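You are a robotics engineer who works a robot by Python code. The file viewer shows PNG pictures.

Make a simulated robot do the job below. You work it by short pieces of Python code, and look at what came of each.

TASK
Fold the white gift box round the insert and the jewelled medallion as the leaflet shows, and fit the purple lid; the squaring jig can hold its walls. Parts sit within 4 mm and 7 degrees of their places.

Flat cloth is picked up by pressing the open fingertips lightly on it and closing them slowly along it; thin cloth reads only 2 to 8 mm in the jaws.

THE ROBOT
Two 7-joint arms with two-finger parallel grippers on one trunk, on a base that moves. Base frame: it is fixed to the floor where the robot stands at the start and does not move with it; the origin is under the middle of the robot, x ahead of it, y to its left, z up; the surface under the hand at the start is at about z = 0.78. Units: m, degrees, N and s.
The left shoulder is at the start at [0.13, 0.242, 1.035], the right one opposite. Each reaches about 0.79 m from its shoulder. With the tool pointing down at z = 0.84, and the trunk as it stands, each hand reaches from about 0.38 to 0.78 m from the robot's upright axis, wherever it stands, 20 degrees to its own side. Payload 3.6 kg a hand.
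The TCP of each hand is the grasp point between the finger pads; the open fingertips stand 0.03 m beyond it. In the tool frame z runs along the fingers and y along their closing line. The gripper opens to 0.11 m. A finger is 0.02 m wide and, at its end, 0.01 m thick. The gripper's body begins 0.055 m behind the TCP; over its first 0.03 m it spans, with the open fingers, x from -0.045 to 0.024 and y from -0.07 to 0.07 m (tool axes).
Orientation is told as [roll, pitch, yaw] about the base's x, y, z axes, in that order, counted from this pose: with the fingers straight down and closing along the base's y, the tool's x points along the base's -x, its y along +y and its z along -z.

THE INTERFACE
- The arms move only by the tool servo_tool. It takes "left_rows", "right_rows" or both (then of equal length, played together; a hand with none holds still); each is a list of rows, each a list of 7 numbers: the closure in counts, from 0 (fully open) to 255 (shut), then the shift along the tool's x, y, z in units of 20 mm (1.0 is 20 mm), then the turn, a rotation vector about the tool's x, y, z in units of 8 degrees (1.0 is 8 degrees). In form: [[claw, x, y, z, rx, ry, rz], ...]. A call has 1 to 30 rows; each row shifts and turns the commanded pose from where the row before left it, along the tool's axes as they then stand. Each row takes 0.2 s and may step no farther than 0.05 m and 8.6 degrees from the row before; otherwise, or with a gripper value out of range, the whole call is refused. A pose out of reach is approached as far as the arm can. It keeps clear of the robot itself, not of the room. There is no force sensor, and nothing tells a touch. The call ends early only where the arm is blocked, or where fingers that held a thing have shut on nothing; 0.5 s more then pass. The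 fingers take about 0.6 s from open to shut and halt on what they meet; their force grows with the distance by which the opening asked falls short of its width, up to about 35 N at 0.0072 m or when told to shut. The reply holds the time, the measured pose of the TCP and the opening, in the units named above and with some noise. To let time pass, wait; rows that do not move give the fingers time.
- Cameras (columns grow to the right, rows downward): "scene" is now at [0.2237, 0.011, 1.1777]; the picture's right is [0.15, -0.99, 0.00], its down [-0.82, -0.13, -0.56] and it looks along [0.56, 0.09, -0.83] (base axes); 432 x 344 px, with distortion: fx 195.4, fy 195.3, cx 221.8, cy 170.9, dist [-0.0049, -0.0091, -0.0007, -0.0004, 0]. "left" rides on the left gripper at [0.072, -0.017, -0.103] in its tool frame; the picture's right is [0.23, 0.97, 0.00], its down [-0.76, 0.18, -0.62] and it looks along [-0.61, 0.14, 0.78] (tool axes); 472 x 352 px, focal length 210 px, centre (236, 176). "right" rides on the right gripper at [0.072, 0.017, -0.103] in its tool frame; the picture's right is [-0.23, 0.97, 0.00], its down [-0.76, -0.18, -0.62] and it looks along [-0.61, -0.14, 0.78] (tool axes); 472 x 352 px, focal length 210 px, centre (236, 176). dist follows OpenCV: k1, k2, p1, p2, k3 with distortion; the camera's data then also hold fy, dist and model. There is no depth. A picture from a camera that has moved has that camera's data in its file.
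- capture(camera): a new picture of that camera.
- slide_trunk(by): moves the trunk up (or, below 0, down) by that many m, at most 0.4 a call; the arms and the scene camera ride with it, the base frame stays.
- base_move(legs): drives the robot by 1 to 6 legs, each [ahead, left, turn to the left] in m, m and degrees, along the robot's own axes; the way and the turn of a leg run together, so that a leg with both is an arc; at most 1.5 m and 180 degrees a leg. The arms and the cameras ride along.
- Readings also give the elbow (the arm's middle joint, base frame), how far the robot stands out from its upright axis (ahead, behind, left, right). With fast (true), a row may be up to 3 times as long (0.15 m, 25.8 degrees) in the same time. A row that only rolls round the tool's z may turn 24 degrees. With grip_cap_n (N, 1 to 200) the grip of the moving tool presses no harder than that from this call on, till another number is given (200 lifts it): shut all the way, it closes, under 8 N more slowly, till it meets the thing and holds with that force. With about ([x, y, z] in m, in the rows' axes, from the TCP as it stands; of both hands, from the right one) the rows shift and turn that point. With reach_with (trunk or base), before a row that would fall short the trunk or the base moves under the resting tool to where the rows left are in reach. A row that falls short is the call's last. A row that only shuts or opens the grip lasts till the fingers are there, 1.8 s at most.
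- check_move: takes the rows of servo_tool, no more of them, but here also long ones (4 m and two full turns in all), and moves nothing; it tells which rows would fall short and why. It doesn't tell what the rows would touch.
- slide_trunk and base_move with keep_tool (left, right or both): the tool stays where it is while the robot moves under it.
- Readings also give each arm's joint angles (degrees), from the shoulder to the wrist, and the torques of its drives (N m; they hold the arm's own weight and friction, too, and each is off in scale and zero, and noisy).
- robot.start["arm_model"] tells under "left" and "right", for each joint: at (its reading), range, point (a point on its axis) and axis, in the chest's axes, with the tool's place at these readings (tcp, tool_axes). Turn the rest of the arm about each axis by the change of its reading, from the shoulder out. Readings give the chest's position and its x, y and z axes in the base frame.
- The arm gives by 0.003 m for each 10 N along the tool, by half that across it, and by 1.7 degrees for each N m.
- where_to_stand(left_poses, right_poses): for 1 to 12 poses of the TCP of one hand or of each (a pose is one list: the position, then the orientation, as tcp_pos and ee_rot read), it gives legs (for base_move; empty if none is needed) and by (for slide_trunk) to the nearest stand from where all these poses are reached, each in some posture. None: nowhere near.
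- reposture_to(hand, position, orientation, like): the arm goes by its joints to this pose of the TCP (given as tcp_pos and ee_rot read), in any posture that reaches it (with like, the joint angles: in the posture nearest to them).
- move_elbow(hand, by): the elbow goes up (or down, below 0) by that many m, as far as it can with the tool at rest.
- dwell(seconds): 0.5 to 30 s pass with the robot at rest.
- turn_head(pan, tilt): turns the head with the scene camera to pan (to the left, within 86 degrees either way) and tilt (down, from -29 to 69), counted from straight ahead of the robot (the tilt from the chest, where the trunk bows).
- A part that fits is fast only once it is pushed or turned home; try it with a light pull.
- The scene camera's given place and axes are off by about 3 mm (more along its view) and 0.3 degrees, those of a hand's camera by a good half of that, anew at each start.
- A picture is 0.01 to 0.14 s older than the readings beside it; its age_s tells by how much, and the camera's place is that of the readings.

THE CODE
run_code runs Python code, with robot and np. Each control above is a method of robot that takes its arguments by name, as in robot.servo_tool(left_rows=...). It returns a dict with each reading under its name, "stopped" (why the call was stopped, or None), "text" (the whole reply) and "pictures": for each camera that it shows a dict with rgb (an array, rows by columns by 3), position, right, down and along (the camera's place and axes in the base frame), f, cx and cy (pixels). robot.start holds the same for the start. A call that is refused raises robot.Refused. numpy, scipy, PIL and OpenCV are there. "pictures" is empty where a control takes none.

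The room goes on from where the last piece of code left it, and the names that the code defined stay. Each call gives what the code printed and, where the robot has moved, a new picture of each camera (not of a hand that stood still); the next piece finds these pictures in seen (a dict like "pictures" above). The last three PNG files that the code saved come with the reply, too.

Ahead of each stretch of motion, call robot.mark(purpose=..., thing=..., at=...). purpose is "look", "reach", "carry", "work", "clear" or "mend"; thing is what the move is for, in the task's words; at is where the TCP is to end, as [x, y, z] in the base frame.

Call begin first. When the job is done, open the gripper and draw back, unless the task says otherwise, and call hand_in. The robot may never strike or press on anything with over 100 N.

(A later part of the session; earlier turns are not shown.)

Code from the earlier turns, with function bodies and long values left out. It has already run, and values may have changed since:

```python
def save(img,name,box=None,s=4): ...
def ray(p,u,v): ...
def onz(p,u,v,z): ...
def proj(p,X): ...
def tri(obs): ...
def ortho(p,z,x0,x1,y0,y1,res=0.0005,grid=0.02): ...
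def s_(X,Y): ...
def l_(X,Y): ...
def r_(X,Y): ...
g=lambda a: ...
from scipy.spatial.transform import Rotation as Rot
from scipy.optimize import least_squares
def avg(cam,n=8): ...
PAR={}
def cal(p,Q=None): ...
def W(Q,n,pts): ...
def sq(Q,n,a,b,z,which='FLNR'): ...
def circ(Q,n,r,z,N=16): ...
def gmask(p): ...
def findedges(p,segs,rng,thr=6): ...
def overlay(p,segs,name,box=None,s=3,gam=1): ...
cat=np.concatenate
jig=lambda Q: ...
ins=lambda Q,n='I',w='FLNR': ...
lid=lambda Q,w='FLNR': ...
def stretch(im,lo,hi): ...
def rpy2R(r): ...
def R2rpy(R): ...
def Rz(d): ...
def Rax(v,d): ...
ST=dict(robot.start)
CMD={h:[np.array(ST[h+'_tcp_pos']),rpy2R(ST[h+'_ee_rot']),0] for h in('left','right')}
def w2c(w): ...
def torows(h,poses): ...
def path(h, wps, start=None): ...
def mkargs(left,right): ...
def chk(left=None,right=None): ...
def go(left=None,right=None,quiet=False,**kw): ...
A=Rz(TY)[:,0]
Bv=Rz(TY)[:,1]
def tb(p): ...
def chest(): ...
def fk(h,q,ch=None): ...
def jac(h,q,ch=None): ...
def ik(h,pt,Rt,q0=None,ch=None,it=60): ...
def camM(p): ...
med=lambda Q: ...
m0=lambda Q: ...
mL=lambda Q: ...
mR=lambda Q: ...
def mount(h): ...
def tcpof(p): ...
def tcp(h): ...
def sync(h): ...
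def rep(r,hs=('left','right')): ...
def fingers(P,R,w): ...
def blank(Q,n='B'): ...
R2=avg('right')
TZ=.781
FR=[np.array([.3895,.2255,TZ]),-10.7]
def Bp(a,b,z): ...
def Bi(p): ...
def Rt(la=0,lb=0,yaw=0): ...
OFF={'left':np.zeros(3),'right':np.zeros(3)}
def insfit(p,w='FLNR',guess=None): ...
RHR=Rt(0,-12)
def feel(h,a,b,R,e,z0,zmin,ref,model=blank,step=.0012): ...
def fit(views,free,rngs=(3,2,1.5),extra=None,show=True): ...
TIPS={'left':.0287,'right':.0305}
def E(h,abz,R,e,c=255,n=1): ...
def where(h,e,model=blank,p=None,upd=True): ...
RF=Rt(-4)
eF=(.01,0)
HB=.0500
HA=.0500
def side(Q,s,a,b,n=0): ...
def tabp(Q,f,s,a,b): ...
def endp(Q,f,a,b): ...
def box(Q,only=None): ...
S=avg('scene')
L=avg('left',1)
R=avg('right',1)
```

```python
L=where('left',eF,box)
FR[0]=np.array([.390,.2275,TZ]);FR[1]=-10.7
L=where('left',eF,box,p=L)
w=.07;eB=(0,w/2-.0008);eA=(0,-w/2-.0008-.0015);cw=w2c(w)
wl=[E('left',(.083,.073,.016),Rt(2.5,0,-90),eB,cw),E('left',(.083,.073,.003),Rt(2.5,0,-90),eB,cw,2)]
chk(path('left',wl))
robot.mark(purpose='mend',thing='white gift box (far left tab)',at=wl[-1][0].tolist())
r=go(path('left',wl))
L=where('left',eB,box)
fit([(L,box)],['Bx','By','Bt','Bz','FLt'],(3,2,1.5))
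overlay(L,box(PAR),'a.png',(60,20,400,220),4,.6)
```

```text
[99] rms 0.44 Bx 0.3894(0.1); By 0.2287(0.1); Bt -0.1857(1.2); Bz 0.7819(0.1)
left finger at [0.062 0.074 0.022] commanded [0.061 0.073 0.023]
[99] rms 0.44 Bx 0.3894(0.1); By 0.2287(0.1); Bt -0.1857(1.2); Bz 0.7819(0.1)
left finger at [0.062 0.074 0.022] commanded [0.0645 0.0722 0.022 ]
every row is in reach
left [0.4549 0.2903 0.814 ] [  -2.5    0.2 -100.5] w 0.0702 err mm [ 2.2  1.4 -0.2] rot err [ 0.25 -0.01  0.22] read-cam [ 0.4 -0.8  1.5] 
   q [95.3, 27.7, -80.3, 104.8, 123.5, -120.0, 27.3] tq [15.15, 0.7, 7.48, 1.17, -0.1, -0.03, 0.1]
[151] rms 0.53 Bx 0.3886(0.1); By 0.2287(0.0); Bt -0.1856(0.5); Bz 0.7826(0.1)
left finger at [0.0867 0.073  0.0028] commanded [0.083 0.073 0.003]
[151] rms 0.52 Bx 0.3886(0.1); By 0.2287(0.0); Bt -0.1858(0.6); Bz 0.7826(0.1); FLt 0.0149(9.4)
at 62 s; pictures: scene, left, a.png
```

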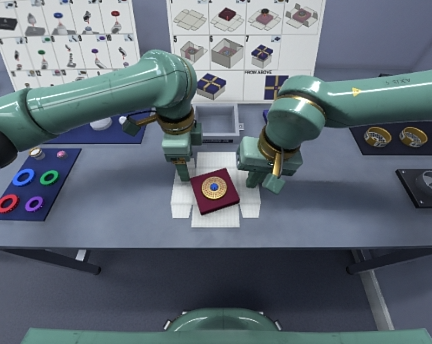

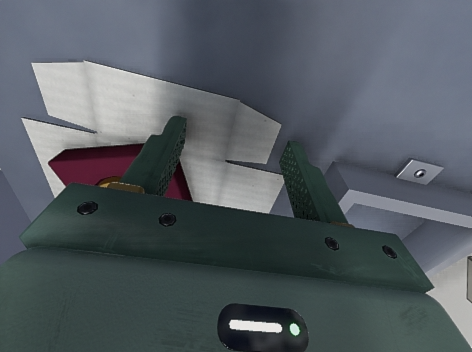

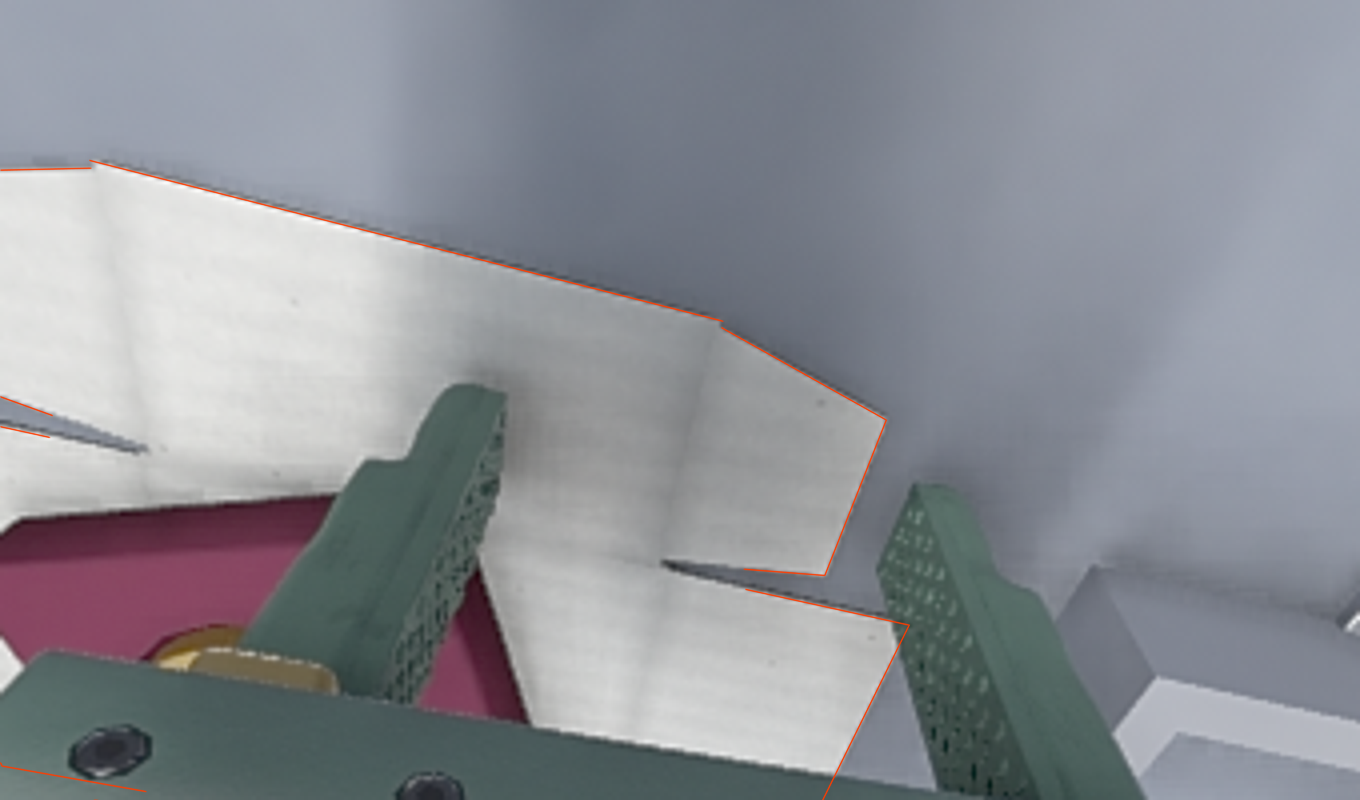

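```python
keepB={k:PAR[k] for k in('Bx','By','Bt','Bz')}
S=avg('scene');fit([(S,box)],['Bx','By','Bt'],(4,2,1.5))
cs=np.array([onz(cal(S),u,v,.8005) for u,v in((190,179),(224.5,167),(240,198),(201,212))])
d=cs[1]-cs[2]+cs[0]-cs[3];PAR.update(Kx=cs[:,0].mean(),Ky=cs[:,1].mean(),Kt=np.arctan2(d[1],d[0]),Kz=.8005)
insfit(S,'FLR');overlay(S,cat([ins(PAR,'K'),box(PAR)]),'a.png',(140,130,290,240),8,.7)
R=where('right',(0,-.01),box,upd=False);insfit(R,'FL');overlay(R,cat([ins(PAR,'K'),box(PAR)]),'b.png',(172,0,472,220),4,.7)
def setins():
    global INS
    INS=[*(Rz(np.degrees(PAR['Bt'])).T@[PAR['Kx']-PAR['Bx'],PAR['Ky']-PAR['By'],0])[:2],np.degrees(PAR['Kt']-PAR['Bt'])]
setins()
def grid(x,y,z,st):
    ax=[np.linspace(a,b,max(2,int(np.ceil(abs(b-a)/st))+1)) for a,b in(x,y,z)];return np.stack(np.meshgrid(*ax),-1).reshape(-1,3)
def handpts(h,w):
    T=TIPS[h];o=[]
    for s in(1,-1):
        o+=[grid((-.01,.01),(s*w/2,s*(w/2+.01)),(.008,T),.004),grid((-.011,.011),(s*w/2,s*(w/2+.016)),(-.055,.01),.006)]
    hw=max(.064,w/2+.018);sg=-1 if h=='left' else 1
    o+=[grid((-.045,.024),(-hw,hw),(-.115,-.055),.01),grid((.055,.10),(sg*.017-.02,sg*.017+.02),(-.135,-.09),.01),grid((-.04,.04),(-.04,.04),(-.23,-.115),.02)]
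    return cat(o)
def sdbox(P,c,hs):
    d=np.abs(P-c)-hs;return np.linalg.norm(np.maximum(d,0),axis=1)+np.minimum(d.max(1),0)
from scipy.spatial import cKDTree
def flappts():
    Q=dict(PAR,Bz=.001);o={}
    for f,kf in((1,'F'),(-1,'N')):
        o['w'+kf]=[endp(Q,f,a,b) for a in np.linspace(.052,.099,17) for b in np.linspace(-.05,.05,34)]
        o['wL' if f>0 else 'wR']=[side(Q,f,a,b) for b in np.linspace(.052,.0995,17) for a in np.linspace(-.048,.048,33)]
        for s,ks in((1,'L'),(-1,'R')):
            o[kf+ks]=[tabp(Q,f,s,.048+.031*t,b) for t in np.linspace(0,1,12) for b in np.linspace(.052+.0055*t,.0985-.008*t,16)]
    return {k:cKDTree(np.array(v)) for k,v in o.items() if np.array(v)[:,2].max()>.004}
def sweep(left=None,right=None,lim=.008,starts=None):
    d,_=mkargs(left,right);n=len(list(d.values())[0]);FP=flappts()
    cur={h:(starts or CMD)[h] for h in('left','right')};wd={h:ST[h+'_width'] for h in cur}
    jc=Bi([PAR['Jx'],PAR['Jy'],TZ]);jy=np.degrees(PAR['Jt'])-FR[1]
    for i in range(n):
        m={}
        for t in(.25,.5,.75,1):
            PP={}
            for h in cur:
                a=cur[h];b=d[h][i] if h in d else a
                if h in d:wd[h]+=np.clip(.11*(1-b[2]/255)-wd[h],-.006,.009)
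                R=a[1]@Rot.from_rotvec(Rot.from_matrix(a[1].T@b[1]).as_rotvec()*t).as_matrix();P=(handpts(h,wd[h])@R.T+a[0]+(b[0]-a[0])*t-FR[0])@Rz(FR[1]);PP[h]=P
                if h not in d:continue
                Pj=(P-jc)@Rz(jy);Pi=(P-[INS[0],INS[1],0])@Rz(INS[2])
                v={'insert':min(sdbox(Pi,[0,0,.01],[.0445,.0445,.0098]).min(),sdbox(Pi,[0,0,.02],[.024,.024,.005]).min(),sdbox(Pi,[0,0,.025],[.008,.008,.006]).min()),
                   'jig':np.maximum(sdbox(Pj,[0,0,.016],[.066,.066,.0165]),.0515-np.abs(Pj[:,:2]).max(1)).min(),
                   'leaflet':(-(Pj[:,0]-.105)*.8+Pj[:,2]*.6).min()}
                for k,tr_ in FP.items():v[k]=tr_.query(P,distance_upper_bound=.02)[0].min()
                for k,x in v.items():m[h[0]+'-'+k]=min(x,m.get(h[0]+'-'+k,9))
            m['hands']=min(m.get('hands',9),cKDTree(PP['left']).query(PP['right'],distance_upper_bound=.05)[0].min()-.01)
        for h in d:cur[h]=d[h][i]
        o={k:round(float(x)*1000,1) for k,x in m.items() if x<lim}
        if o:print('row',i+1,o)
    print('swept',n)
PAR.update(keepB)
sweep(path('left',[E('left',(.081,.074,0),Rt(2.5,0,-90),eB,cw),E('left',(.078,.074,0),Rt(2.5,0,-90),eB,cw)]))
```

```text
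[76] rms 0.48 Bx 0.3909(0.2); By 0.2272(0.2); Bt -0.1869(2.6)
[45] rms 0.37 Kx 0.3741(0.6); Ky 0.2344(0.2); Kt 0.1530(6.8); Kz 0.7982(1.1)
insert in blank [-0.0178  0.0039  0.0157] 19.47500458014719
[80] rms 0.42 Bx 0.3899(0.1); By 0.2286(0.0); Bt -0.1858(0.8); Bz 0.7822(0.1)
right finger at [ 0.0009 -0.0903 -0.0003] commanded [-0.0001 -0.0903 -0.0055]
[62] rms 0.29 Kx 0.3723(0.1); Ky 0.2364(0.1); Kt 0.1531(1.8); Kz 0.8001(0.1)
insert in blank [-0.0187  0.0044  0.0179] 19.41854277443754
row 1 {'l-insert': 1.3}
row 2 {'l-insert': 1.8}
swept 2
at 62 s; pictures: a.png, b.png
```

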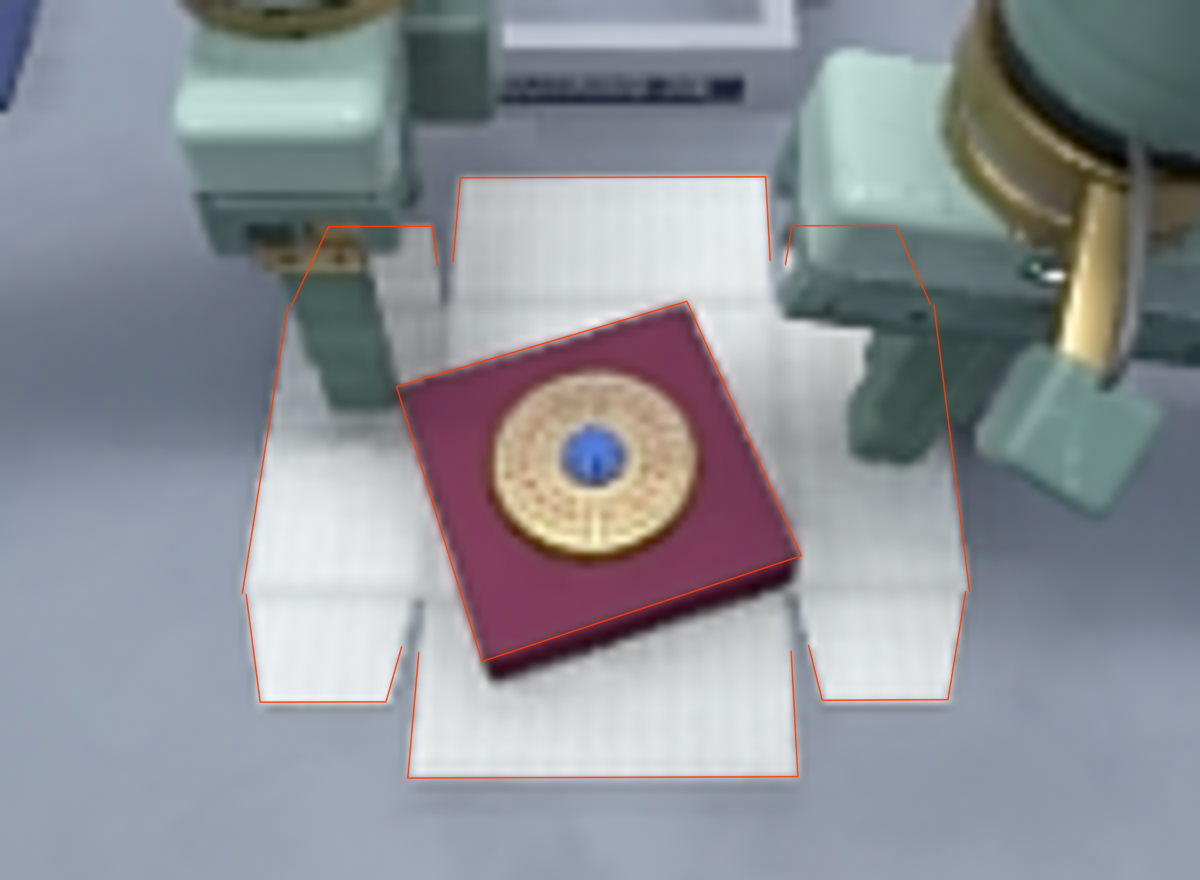

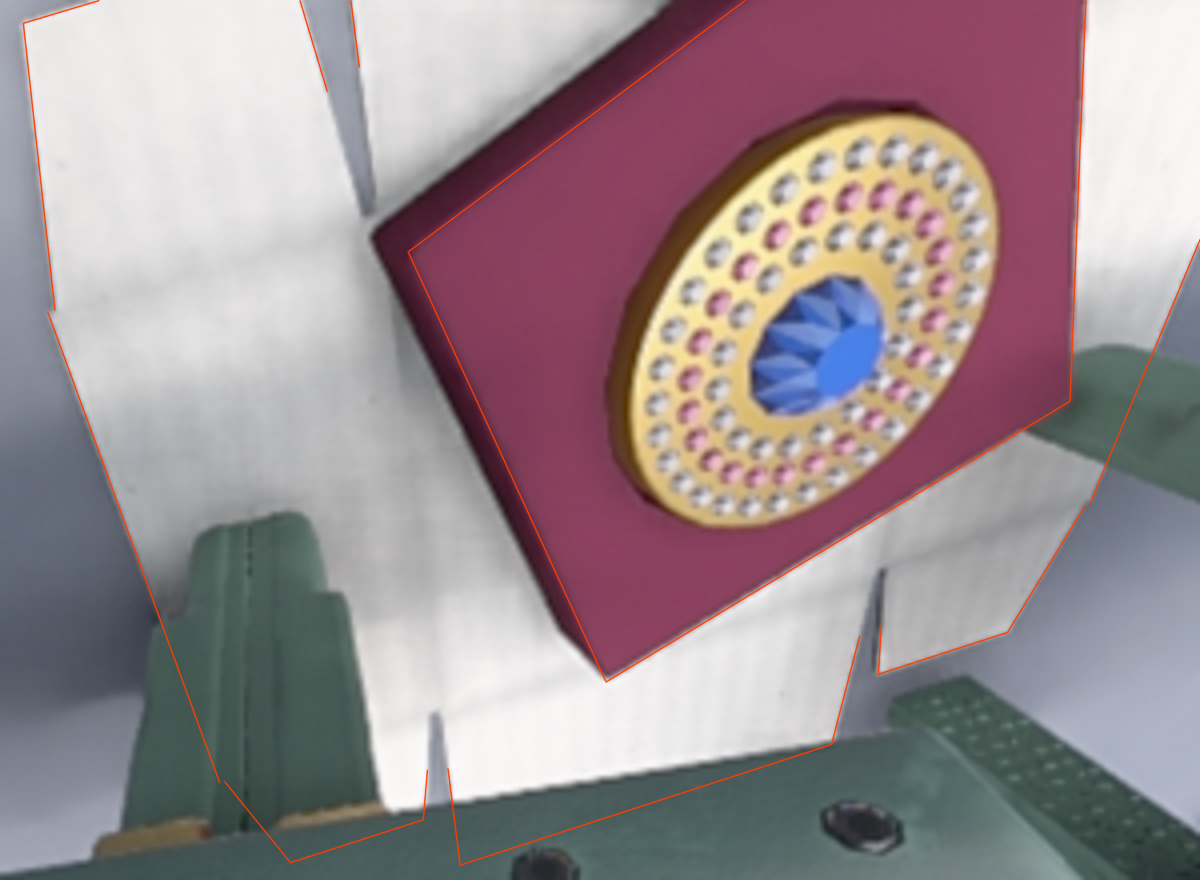

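```python
robot.mark(purpose='work',thing='white gift box (far left tab)',at=E('left',(.075,.076,.012),Rt(-9,0,-90),eB)[0].tolist())
b0=.076
r=go(path('left',[E('left',(.082,b0,-.0003),Rt(2.5,.2,-90),eB,cw,2),E('left',(.0790,b0,-.0004),Rt(2.3,.2,-90),eB,cw,2),E('left',(.0790,b0,-.0036),Rt(1.0,.2,-90),eB,cw,2)]))
L=where('left',eB,box,upd=False)
r=go(path('left',[(None,None,w2c(w-.0045))]),grip_cap_n=10)
R=where('right',(0,-.01),box,upd=False);L=where('left',eB,box,upd=False)
overlay(L,box(PAR),'a.png',(160,80,330,190),7,.6)
```

```text
left [0.4465 0.296  0.8105] [  -1.     0.  -100.9] w 0.0702 err mm [1.5 2.5 3.5] rot err [ 0.24 -0.   -0.21] read-cam [ 1.8 -2.4  1.1] 
   q [94.5, 29.2, -80.4, 108.2, 121.3, -119.1, 28.2] tq [11.85, 0.24, 5.0, 0.45, -0.15, -0.2, 0.01]
[128] rms 0.47 Bx 0.3878(0.1); By 0.2291(0.0); Bt -0.1859(0.6); Bz 0.7825(0.1)
left finger at [0.079  0.0765 0.0002] commanded [ 0.079   0.076  -0.0036]
left [0.448  0.2946 0.8111] [  -1.1    0.1 -100.8] w 0.0671 err mm [3.  1.1 4.1] rot err [ 0.27  0.02 -0.1 ] read-cam [-0.9 -0.1 -0.1] 
   q [94.5, 29.2, -80.4, 108.1, 121.3, -119.1, 28.2] tq [11.45, -1.1, 4.58, 1.24, 0.32, 0.42, 0.13]
[70] rms 0.45 Bx 0.3894(0.2); By 0.2287(0.1); Bt -0.1812(0.9); Bz 0.7821(0.1)
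right finger at [ 0.001  -0.0905 -0.0002] commanded [-0.0001 -0.0903 -0.0055]
[127] rms 0.49 Bx 0.3882(0.1); By 0.2276(0.0); Bt -0.1824(0.6); Bz 0.7830(0.1)
left finger at [0.0804 0.0766 0.0003] commanded [ 0.079   0.076  -0.0036]
at 64 s; pictures: scene, left, a.png
```

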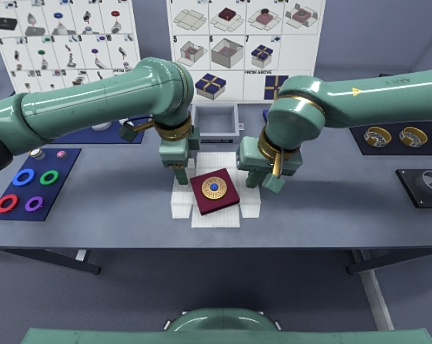

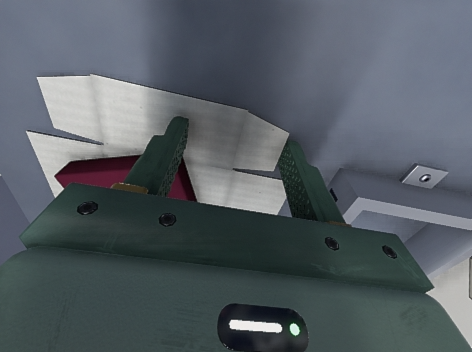

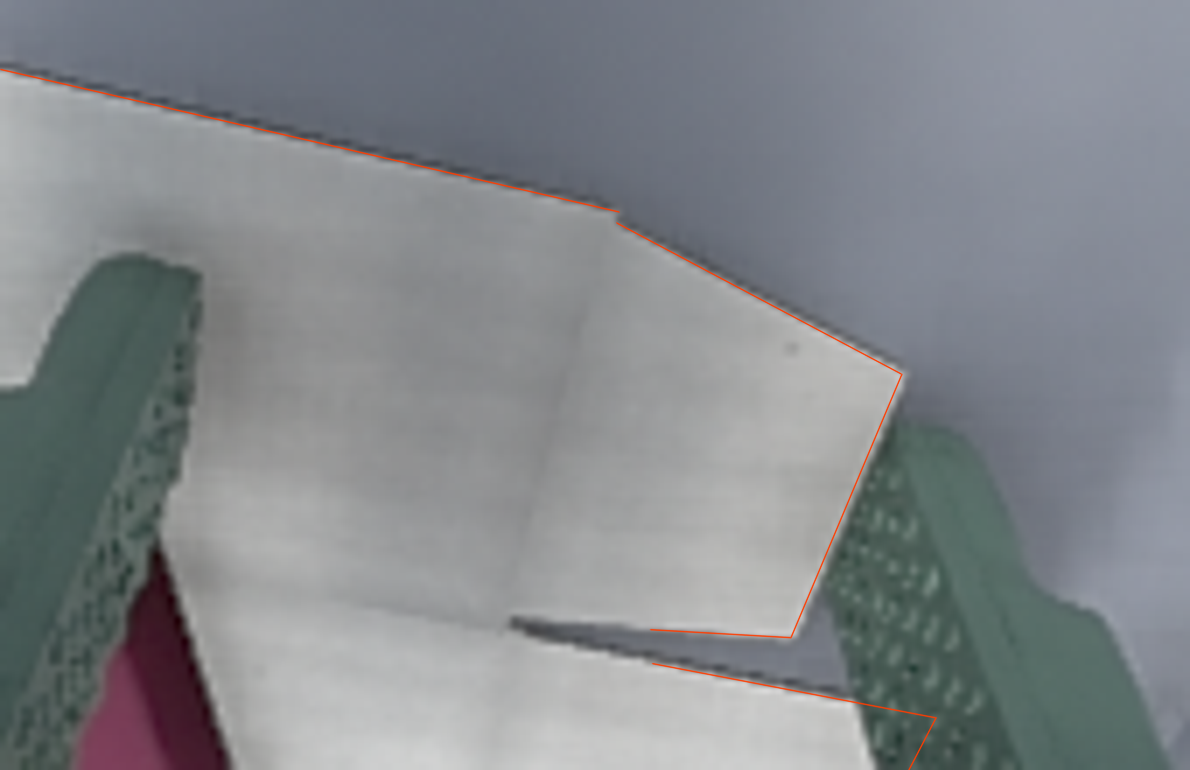

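```python
eA=(0,-.0335-.0008-.0015)
def at(h,e): return Bi(CMD[h][0]+CMD[h][1]@np.array([e[0],e[1],TIPS[h]]))-OFF[h]
pA=at('left',eA);print(pA)
r=go(path('left',[E('left',pA+[-.0002,0,0],Rt(-2,.2,-90),eA,w2c(.061)),E('left',pA+[-.0005,0,0],Rt(-6,.2,-90),eA,w2c(.061)),E('left',pA+[-.001,0,0],Rt(-10,.2,-90),eA,w2c(.061))]))
L=avg('left',1);R=avg('right',1)
nb=lambda *ex:(lambda Q:box(Q,[k for k in('wL','wR','wF','wN','FL','FR','NL','NR') if k not in ex]))
where('right',(0,-.01),nb('FL'),p=R,upd=False);overlay(R,box(PAR),'b.png',(172,0,472,220),4,.7)
where('left',eA,nb('FL'),p=L,upd=False)
overlay(L,box(PAR),'a.png',(160,80,330,190),7,.6)
```

```text
[ 0.009   0.076  -0.0024]
left [0.439  0.2972 0.8172] [  10.1    0.3 -100.7] w 0.0619 err mm [0.9 2.4 3.8] rot err [ 0.44 -0.18  0.02] read-cam [ 1.7 -0.2  0.8] 
   q [94.7, 31.0, -81.5, 118.2, 110.7, -118.4, 35.0] tq [10.32, -1.22, 3.98, 1.88, 0.43, 0.61, 0.14]
[53] rms 0.39 Bx 0.3881(0.2); By 0.2298(0.1); Bt -0.1798(1.1); Bz 0.7825(0.2)
right finger at [ 0.0011 -0.0903 -0.0004] commanded [-0.0001 -0.0903 -0.0055]
[117] rms 0.66 Bx 0.3860(0.2); By 0.2286(0.1); Bt -0.1824(0.8); Bz 0.7813(0.2)
left finger at [0.0095 0.0773 0.0029] commanded [ 0.008   0.076  -0.0024]
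at 66 s; pictures: scene, left, b.png, a.png
```

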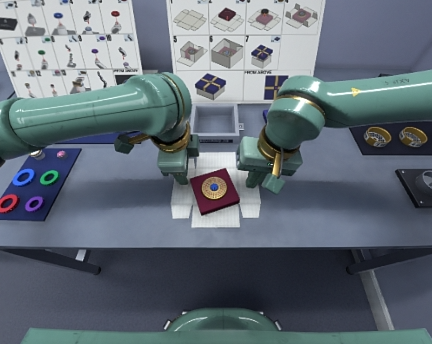

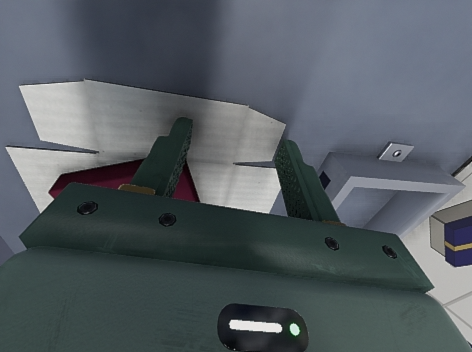

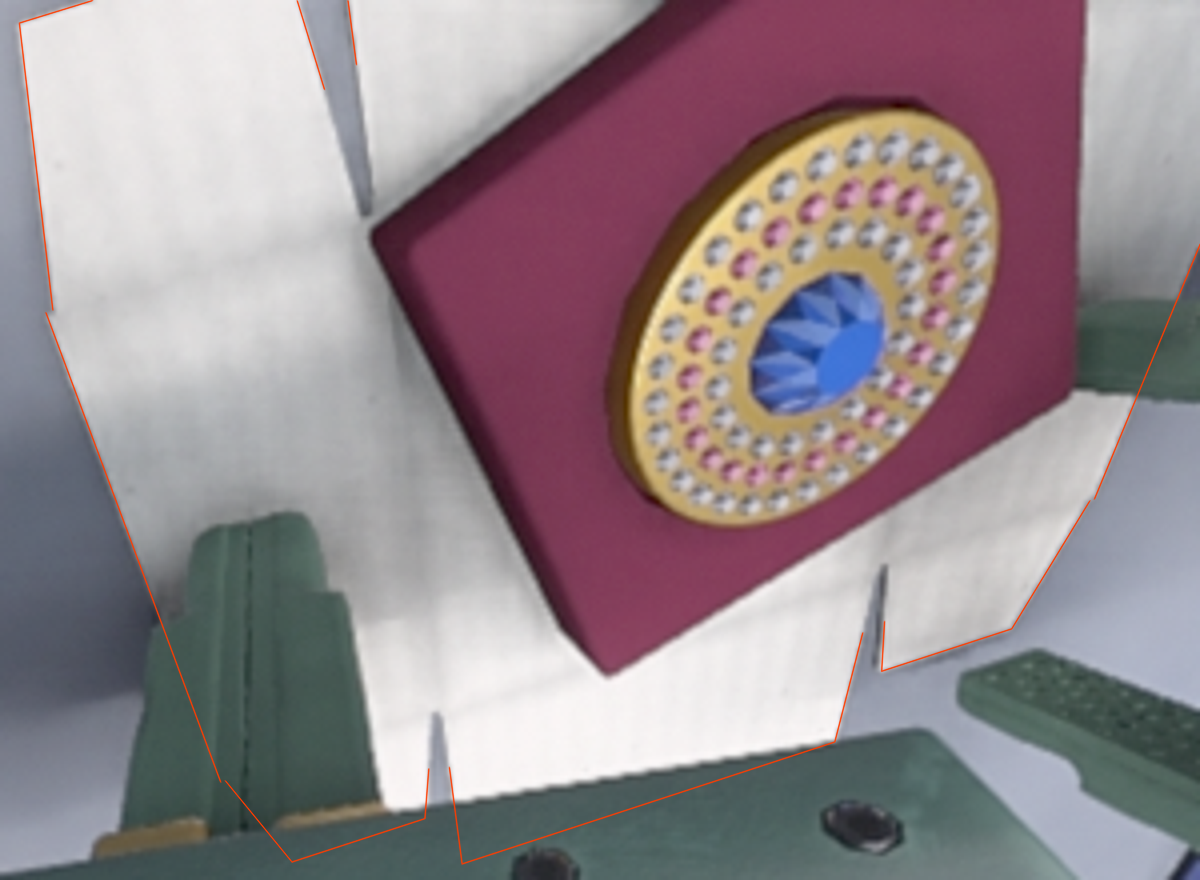

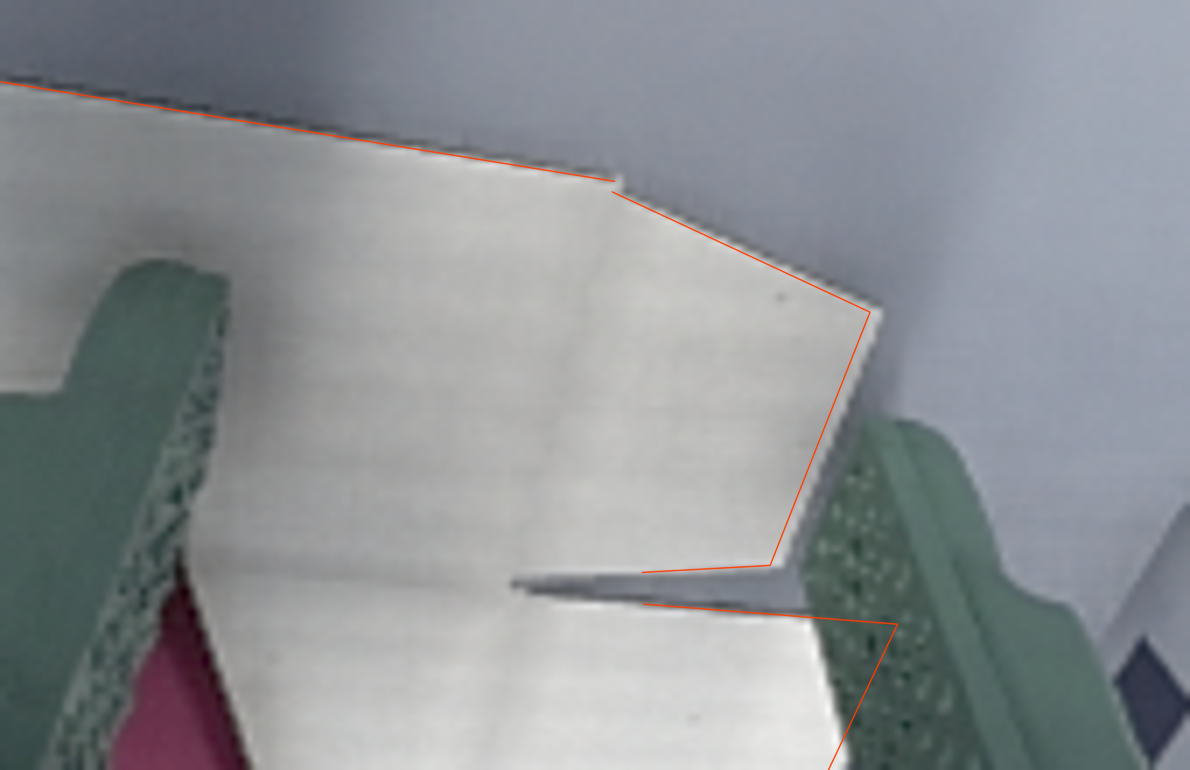

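```python
FREEAIR={'left':[([134.3,53.4,-91.5,107.0,158.9,-131.1,103.7],[12.28,-1.87,6.82,-1.79,-.08,-.05,.07]),([111.9,13.6,-89.9,114.2,128.7,-108.8,110.2],[13.47,1.11,7.34,-.77,-.13,-.02,.05]),
([104.8,13.6,-92,113.1,120.4,-107.1,108.6],[13.06,.54,6.96,.23,-.17,-.09,0]),([106.9,14.7,-95.2,125.1,118.6,-103.8,122.8],[12.41,.73,6.92,.34,-.06,-.08,.09]),
([106.3,61.2,-93.3,139.9,119.6,-106.1,101.6],[10.15,-.02,5.94,.29,-.03,-.08,.12]),([105.7,61.3,-93.4,140.2,118.4,-105.7,101.8],[10.21,.84,6.03,.27,-.02,-.13,.01]),([105.7,61.5,-93.3,140,118.5,-105.7,101.5],[10.01,.13,6.05,.07,.01,-.05,.02]),
([122.3,53.8,-91.9,131.5,139.1,-111.7,114.1],[10.56,-.39,6.06,-.94,-.19,.05,.01]),([122.4,53.9,-91.9,131.6,139.1,-111.7,114],[10.93,-1.02,6.24,-1.51,-.12,-.02,.05]),
([108.6,31.8,-96,119.4,118.3,-99.9,118.9],[14.06,.17,6.95,-.52,-.02,-.1,.1]),([108.7,29.1,-96.2,118.1,118.2,-99.6,120.1],[13.41,.23,7.01,.08,-.12,.1,.09]),([108.7,28.2,-96.2,117.5,118.3,-99.6,119.9],[14.04,-.15,7.72,-.25,-.08,-.01,.08]),
([110.2,30.3,-98.9,131.1,124.1,-98,130.2],[11.88,.53,6.43,.14,-.09,.05,.01]),([109.8,30.6,-99.1,131.1,123.5,-97.9,130],[11.48,.4,6.48,.23,-.05,.05,.02]),([109.7,30.7,-99.1,130.4,123.7,-98.1,129.3],[12.19,.45,6.53,.07,-.08,.01,.07]),
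([112.2,31.2,-96.8,128.3,128.8,-100.4,127.6],[12.66,.15,6.64,-.24,.05,-.01,.08]),([106,26.7,-93.1,99.7,115.8,-102.8,104.8],[15.67,.06,7.77,.28,-.21,.03,.11]),([106.9,27.7,-93.4,102.5,116.4,-102.9,106.5],[14.7,.12,7.65,-.28,-.16,-.08,.01]),
([109.2,28.9,-93.8,106.2,118.6,-103.5,109.1],[15.67,-.13,7.87,-.47,-.09,-.19,.06]),([95.3,27.7,-80.3,104.8,123.5,-120,27.3],[15.15,.7,7.48,1.17,-.1,-.03,.1])],
'right':[([141.4,33.1,-98.1,110.3,-95.8,110.2,-140.3],[16.52,-.41,5.27,-3.43,-.01,.04,-.06]),([118.6,18.5,-111.3,43.8,-102,102.9,-157.6],[25.64,-.08,3.7,-2.49,.01,-.02,-.03]),([118.6,18.6,-111.3,44,-102,102.9,-157.5],[24.91,-.52,3.7,-2.82,.04,.03,-.06]),
([108.9,8.4,-111.2,22.5,-100.9,99.6,-165.5],[26.25,-.41,1.91,-2.58,-.01,-.01,-.03]),([127.5,26.4,-102.6,111.1,-104.8,96.9,-127.7],[18.16,.46,6.23,-2.55,.11,-.03,-.09]),([127.5,26.6,-102.6,111,-104.6,96.9,-127.8],[18.21,.08,5.88,-2.3,-.01,.04,-.04]),
([119.2,10.1,-103,105,-109.3,91.6,-114.6],[18.97,.93,6.39,-1.57,0,-.02,-.03]),([121.5,10.6,-101.6,105.3,-107.4,93.2,-115.8],[17.84,.18,5.73,-2.15,-.03,-.02,-.07]),([115.8,23,-104,127.4,-109.3,89.6,-105],[16.09,-.29,5.46,-.75,.17,.04,-.02])]}
SG=np.array([.4,.4,.2,.2,.06,.06,.04])
def greg(h,q):
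    p,R,P,Ax=fk(h,q);cols=[]
    for pt,k in((P[3],3),(P[5],5),(p-.08*R[:,2],7)):
        c=np.cross(Ax,pt-P)[:,2]*9.81;c[k:]=0;cols.append(c)
    return np.array(cols).T
GM={}
def gfit():
  for h,D in FREEAIR.items():
    Y=[greg(h,q) for q,t in D];T=np.array([t for q,t in D])
    f=lambda x:np.r_[((np.array([y@x[:3] for y in Y])*(1+x[3:10])+x[10:]-T)/SG).ravel(),x[3:10]/.06,x[10:]/(SG*2)]
    s=least_squares(f,np.r_[2,1,1,np.zeros(14)]);GM[h]=s.x;print(h,s.x[:3],np.sqrt(np.mean(s.fun**2)))
gfit()
def force(h,e=(0,0),q=None,tq=None):
    q=q or ST[h+'_joint angles'];tq=np.array(tq or ST[h+'_joint torques']);x=GM[h]
    d=(tq-x[10:])/(1+x[3:10])-greg(h,q)@x[:3];p,R,P,Ax=fk(h,q);J=np.cross(Ax,p+R@[e[0],e[1],.03]-P)
    return (Rz(FR[1]).T@np.linalg.lstsq(-J/SG[:,None],d/SG,rcond=None)[0]).round(1)
print('now A',force('left',eA),'holder',force('right',(0,-.005)))
print('pinch',force('left',(0,0),[94.5,29.2,-80.4,108.1,121.3,-119.1,28.2],[11.45,-1.1,4.58,1.24,.32,.42,.13]))
print('before pinch',force('left',(0,0),[94.5,29.2,-80.4,108.2,121.3,-119.1,28.2],[11.85,.24,5.0,.45,-.15,-.2,.01]))
print('near tab push',force('left',(-.01,0),[109.4,30.7,-99.3,130.1,123.3,-97.9,128.9],[12.15,1.03,6.24,-.51,-.52,-.21,.09]))
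print('far slide',force('left',(.01,0),[105.6,27.4,-93.3,101.2,114.9,-102.2,105.4],[13.92,-.2,6.16,.66,.32,-.16,.16]))
S=avg('scene');print([Bi(onz(cal(S),u,247.3,TZ)) for u in(120,216,320)]);print(r['text'])
overlay(S,None,'a.png',(130,200,310,344),6,.5)
```

```text
left [2.1774 1.5658 0.5616] 0.9465098179719974
right [2.6976 1.298  1.0712] 0.8656536196758017
now A [2.9 2.2 9.1] holder [ 0.2 -0.7 13.6]
pinch [1.7 2.  8.4]
before pinch [-0.  -0.7  7.2]
near tab push [-2.1  0.3  2.3]
far slide [ 2.5 -1.1  2.6]
[array([-0.1382,  0.1834,  0.    ]), array([-0.1385, -0.003 ,  0.    ]), array([-0.1397, -0.2048, -0.    ])]
time: 65.6
left_tcp_pos: [0.4407, 0.297, 0.818]
left_ee_rot: [10.0, 0.1, -100.6]
left_width: 0.0619
left_joint angles: [94.7, 31.0, -81.5, 118.2, 110.7, -118.4, 35.0]
left_joint torques: [10.32, -1.22, 3.98, 1.88, 0.43, 0.61, 0.14]
left_elbow: [0.4153, 0.5869, 0.9752]
right_tcp_pos: [0.3749, 0.1435, 0.812]
right_ee_rot: [11.8, -0.4, -10.9]
right_width: 0.0
right_joint angles: [113.4, 32.6, -103.5, 119.9, -113.2, 78.9, -115.9]
right_joint torques: [12.8, -0.56, 2.11, -0.63, 0.1, 0.12, 0.0]
right_elbow: [0.2682, -0.1591, 1.0549]
left joints allow a turn about the tool's z of: [230.0, -140.0]
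trunk travel left (down, up): [-0.154, 0.609]
robot x, y, heading: [-0.0558, 0.295, -11.0]
stands out: [0.534, 0.306, 0.441, 0.452]
chest position: [0.0524, 0.2752, 1.041]
chest axes: [[0.9345, -0.1817, -0.3062], [0.1908, 0.9816, -0.0002], [0.3006, -0.0582, 0.952]]
head pan, tilt: [0.1, 56.0]
at 66 s; pictures: a.png
```

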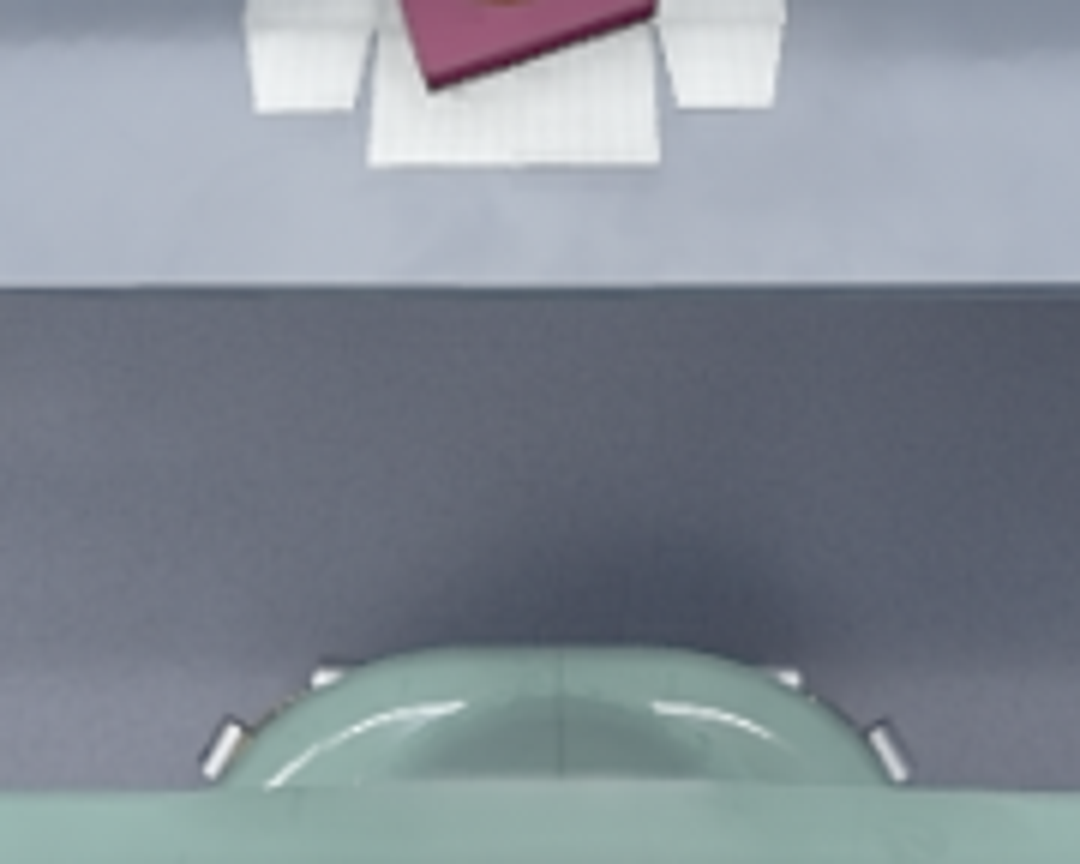

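```python
e0=(0,-.0008)
yI=-90+INS[2];c1=w2c(.106)
wl=[E('left',(.04,.08,.022),Rt(-4,0,-90),e0,None,1),E('left',(.03,.07,.04),Rt(0,0,-88),e0,None,1),E('left',(INS[0],INS[1],.036),Rt(0,0,yI),e0,c1,4),E('left',(INS[0],INS[1],.024),Rt(0,0,yI),e0,c1,1),E('left',(INS[0],INS[1],.006),Rt(0,0,yI),e0,c1,2)]
wr=[E('right',(0,-.092,.015),RHR,(0,-.01),n=1),E('right',(-.01,-.16,.04),RHR,(0,-.01),n=3)]
pl,pr=path('left',wl),path('right',wr)
sweep(pl,pr);chk(pl,pr)
```

```text
row 1 {'l-insert': 4.8}
row 7 {'l-insert': 7.3}
row 8 {'l-insert': 5.7}
row 9 {'l-insert': 5.7}
swept 9
every row is in reach
at 66 s; pictures: scene
```

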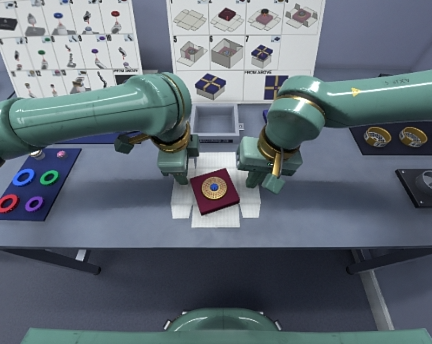

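```python
robot.mark(purpose='mend',thing='insert',at=wl[-1][0].tolist())
r=go(pl[:6],pr,grip_cap_n=200)
L=where('left',e0,box);q=W(PAR,'B',[INS[0],INS[1],0]);PAR.update(Kx=q[0],Ky=q[1]);insfit(L,'FLNR');setins()
if r['left_width']>.104:
    r=go(path('left',[E('left',(INS[0],INS[1],.005),Rt(0,0,-90+INS[2]+np.degrees(PAR['Bt'])-FR[1]),e0,c1,3)]))
    L=where('left',e0,box);insfit(L,'FLNR');setins()
overlay(L,cat([ins(PAR,'K'),box(PAR)]),'a.png',(40,0,440,230),3,.7)
```

```text
left [0.371  0.2349 0.8463] [  0.4   0.4 -81.1] w 0.1057 err mm [ 1.4 -0.2  0.2] rot err [ 0.5  -0.33  0.23] read-cam [ 1.  -1.   0.7] 
   q [106.2, 17.7, -87.8, 114.3, 126.2, -113.3, 63.6] tq [13.22, 0.59, 7.78, 0.11, -0.1, -0.1, 0.08]
right [0.3517 0.0777 0.8534] [ 11.8  -0.  -10.9] w 0.0 err mm [ 1.5 -1.  -0.4] rot err [-0.25  0.03 -0.21] read-cam [ 0.5  0.6 -0.1] 
   q [119.9, 46.8, -102.6, 127.5, -107.7, 83.6, -125.3] tq [15.38, -0.93, 5.74, -1.42, 0.07, -0.08, -0.04]
[125] rms 0.48 Bx 0.3858(0.0); By 0.2282(0.0); Bt -0.1751(0.5); Bz 0.7829(0.1)
left finger at [-0.0164  0.004   0.0362] commanded [-0.0187  0.0044  0.036 ]
[80] rms 0.97 Kx 0.3672(0.0); Ky 0.2373(0.1); Kt 0.1618(1.6); Kz 0.8010(0.2)
insert in blank [-0.0199  0.0057  0.0181] 19.30363775104133
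left [0.3674 0.238  0.814 ] [  0.2   0.5 -80.6] w 0.1057 err mm [ 0.9  0.5 -0.9] rot err [ 0.49 -0.15  0.09] read-cam [ 1.1 -0.6  0.7] 
   q [101.9, 18.2, -89.7, 115.3, 120.3, -111.4, 63.6] tq [13.61, 0.74, 7.08, 0.53, -0.1, 0.0, 0.02]
[114] rms 0.38 Bx 0.3865(0.0); By 0.2281(0.0); Bt -0.1749(0.4); Bz 0.7831(0.1)
left finger at [-0.0213  0.0063  0.0037] commanded [-0.0199  0.0057  0.005 ]
[58] rms 0.69 Kx 0.3678(0.0); Ky 0.2384(0.0); Kt 0.1613(1.5); Kz 0.8012(0.1)
insert in blank [-0.0202  0.0068  0.0181] 19.264454431255334
at 68 s; pictures: scene, right, left, a.png
```

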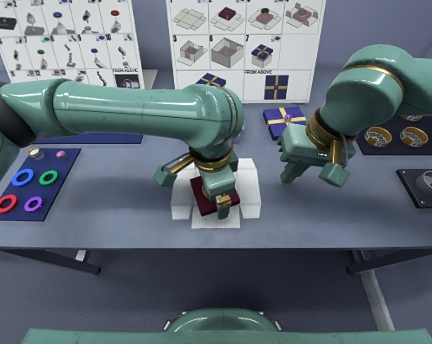

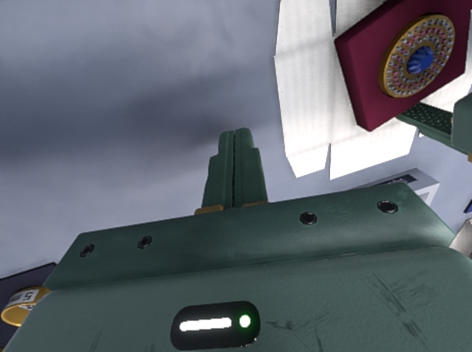

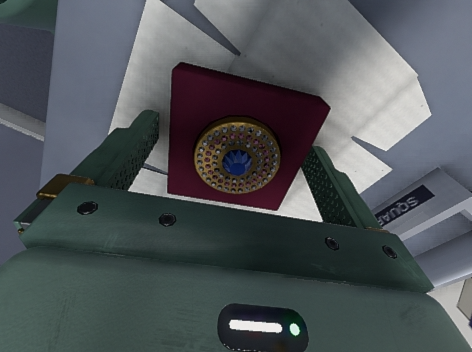

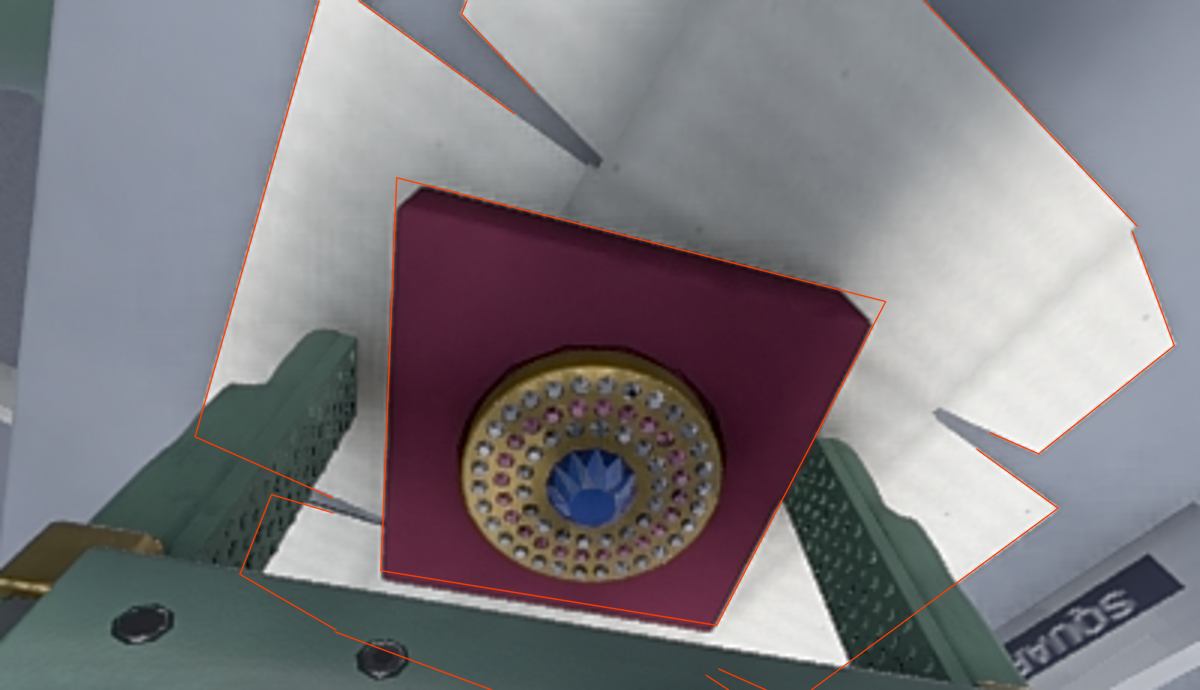

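```python
r=go(path('left',[(None,None,w2c(.083))]),grip_cap_n=10)
L=where('left',e0,box);insfit(L,'FNR');setins()
if r['left_width']>.086:
    P,R=tcpof(L);dR=Rz(-INS[2]);K=np.array([PAR['Kx'],PAR['Ky'],P[2]]);Bc=np.array([PAR['Bx'],PAR['By'],P[2]])
    p0=CMD['left'][0];p1=p0+(Bc+dR@(P-K)-P)
    r=go(path('left',[(p0+[0,0,.006],None,None),(p1+[0,0,.006],dR@CMD['left'][1],None,3),(p1+[0,0,.003],None,None)]))
    L=where('left',e0,box);PAR.update(Kx=PAR['Bx'],Ky=PAR['By'],Kt=PAR['Bt'],Kz=.8035);insfit(L,'FNR');setins()
overlay(L,cat([ins(PAR,'K'),box(PAR)]),'a.png',(40,0,440,230),3,.7)
```

```text
left [0.368  0.2384 0.8143] [  0.2   0.5 -80.7] w 0.0888 err mm [ 1.5  1.  -0.5] rot err [ 0.52 -0.07  0.05] read-cam [ 0.7 -1.3  0.6] 
   q [102.0, 18.2, -89.7, 115.1, 120.5, -111.3, 63.4] tq [13.43, -0.13, 7.1, 0.08, -0.32, -0.07, 0.04]
[115] rms 0.43 Bx 0.3864(0.0); By 0.2286(0.0); Bt -0.1750(0.4); Bz 0.7832(0.1)
left finger at [-0.0206  0.0065  0.0039] commanded [-0.0213  0.0063  0.0037]
[55] rms 0.44 Kx 0.3679(0.1); Ky 0.2350(0.1); Kt 0.1615(1.6); Kz 0.8012(0.1)
insert in blank [-0.0193  0.0031  0.018 ] 19.28158959208682
left [0.3875 0.2309 0.8163] [   0.1    0.5 -100.2] w 0.0888 err mm [ 1.4  0.1 -1.6] rot err [ 0.49 -0.24 -0.14] read-cam [ 0.5 -0.6  2.2] 
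   q [98.7, 17.4, -85.5, 110.8, 121.3, -116.9, 42.8] tq [14.31, -0.36, 7.45, 0.26, -0.15, 0.0, 0.12]
[126] rms 0.45 Bx 0.3862(0.0); By 0.2280(0.0); Bt -0.1735(0.3); Bz 0.7820(0.0)
left finger at [0.0001 0.0034 0.0071] commanded [-0.0002  0.0039  0.0069]
[58] rms 0.48 Kx 0.3863(0.1); Ky 0.2277(0.1); Kt -0.1786(1.6); Kz 0.8031(0.1)
insert in blank [ 0.0002 -0.0003  0.021 ] -0.2936777862482901
at 72 s; pictures: scene, left, a.png
```

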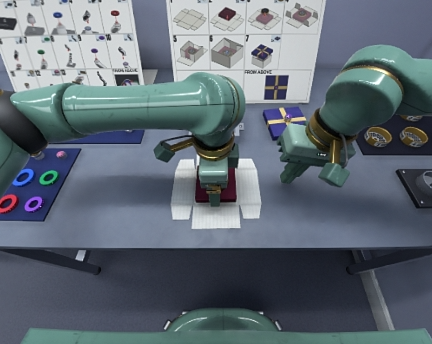

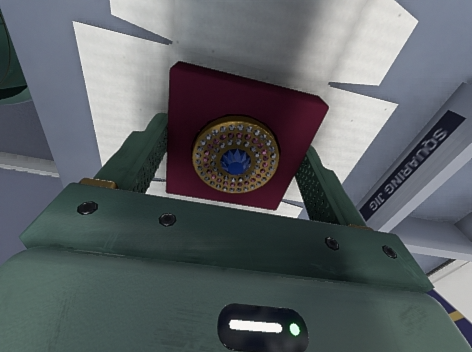

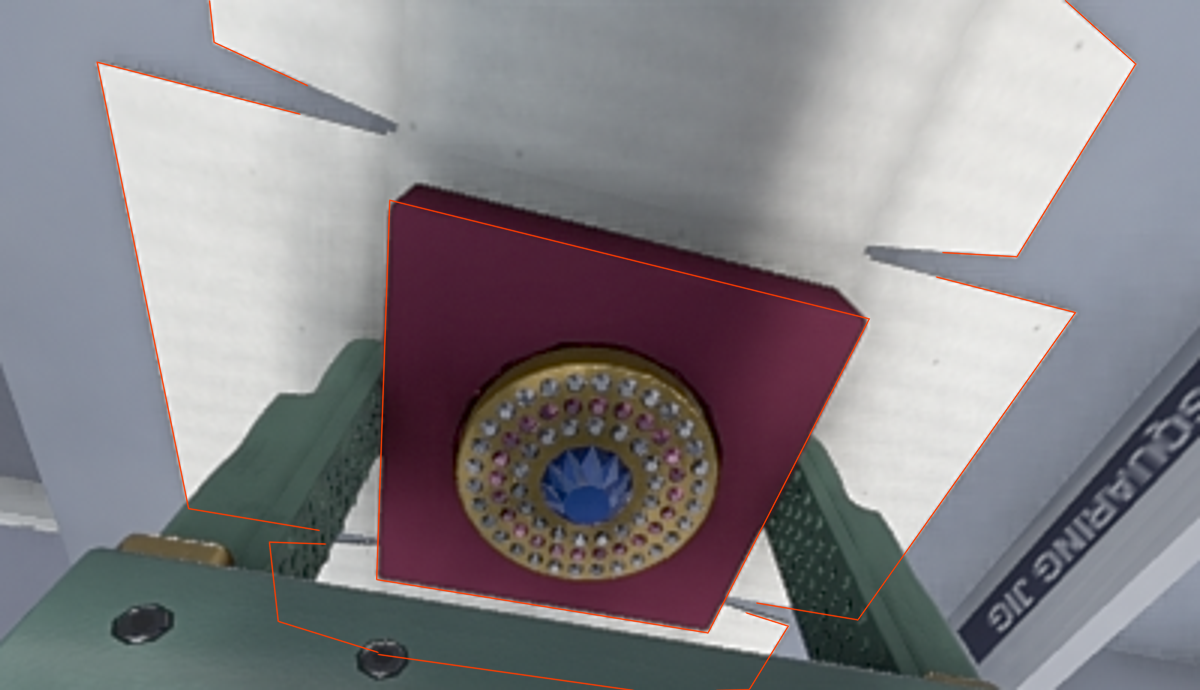

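```python
p1=CMD['left'][0].copy();R1_=Rax(Bv,.3)@Rax(A,-.4)@CMD['left'][1]
r=go(path('left',[(p1+[0,0,-.0032],Rz(.2)@CMD['left'][1],None),(None,None,w2c(.095))]),quiet=True)
robot.mark(purpose='carry',thing='white gift box (to the table edge)',at=(p1-.0755*A+[0,0,-.007]).tolist())
r=go(path('left',[(p1+[0,0,-.0075],R1_,None,2),(None,None,None),(p1+[0,0,-.0075]-.007*A,None,None,2)]));print(force('left'))
PAR['Bx']-=.005
L=where('left',e0,box,upd=False);insfit(L,'FNR',(0,0));setins()
```

```text
left [0.3818 0.2321 0.8119] [  -0.    -0.  -100.1] w 0.095 err mm [ 2.6 -0.1  1.5] rot err [ 0.34 -0.32 -0.04] read-cam [-0.8 -0.8  0. ] 
   q [97.9, 17.8, -85.8, 112.1, 120.2, -116.0, 43.3] tq [12.16, 0.23, 5.91, 1.48, 0.22, 0.25, 0.12]
[1.7 0.2 3.9]
[129] rms 0.47 Bx 0.3840(0.0); By 0.2281(0.0); Bt -0.1721(0.3); Bz 0.7833(0.0)
left finger at [-0.0037  0.0035  0.0014] commanded [-0.0071  0.0032 -0.0004]
[50] rms 0.39 Kx 0.3832(0.0); Ky 0.2279(0.1); Kt -0.1766(1.6); Kz 0.8014(0.1)
insert in blank [-0.0007 -0.0003  0.0181] -0.25758319768162946
at 74 s; pictures: scene, left
```

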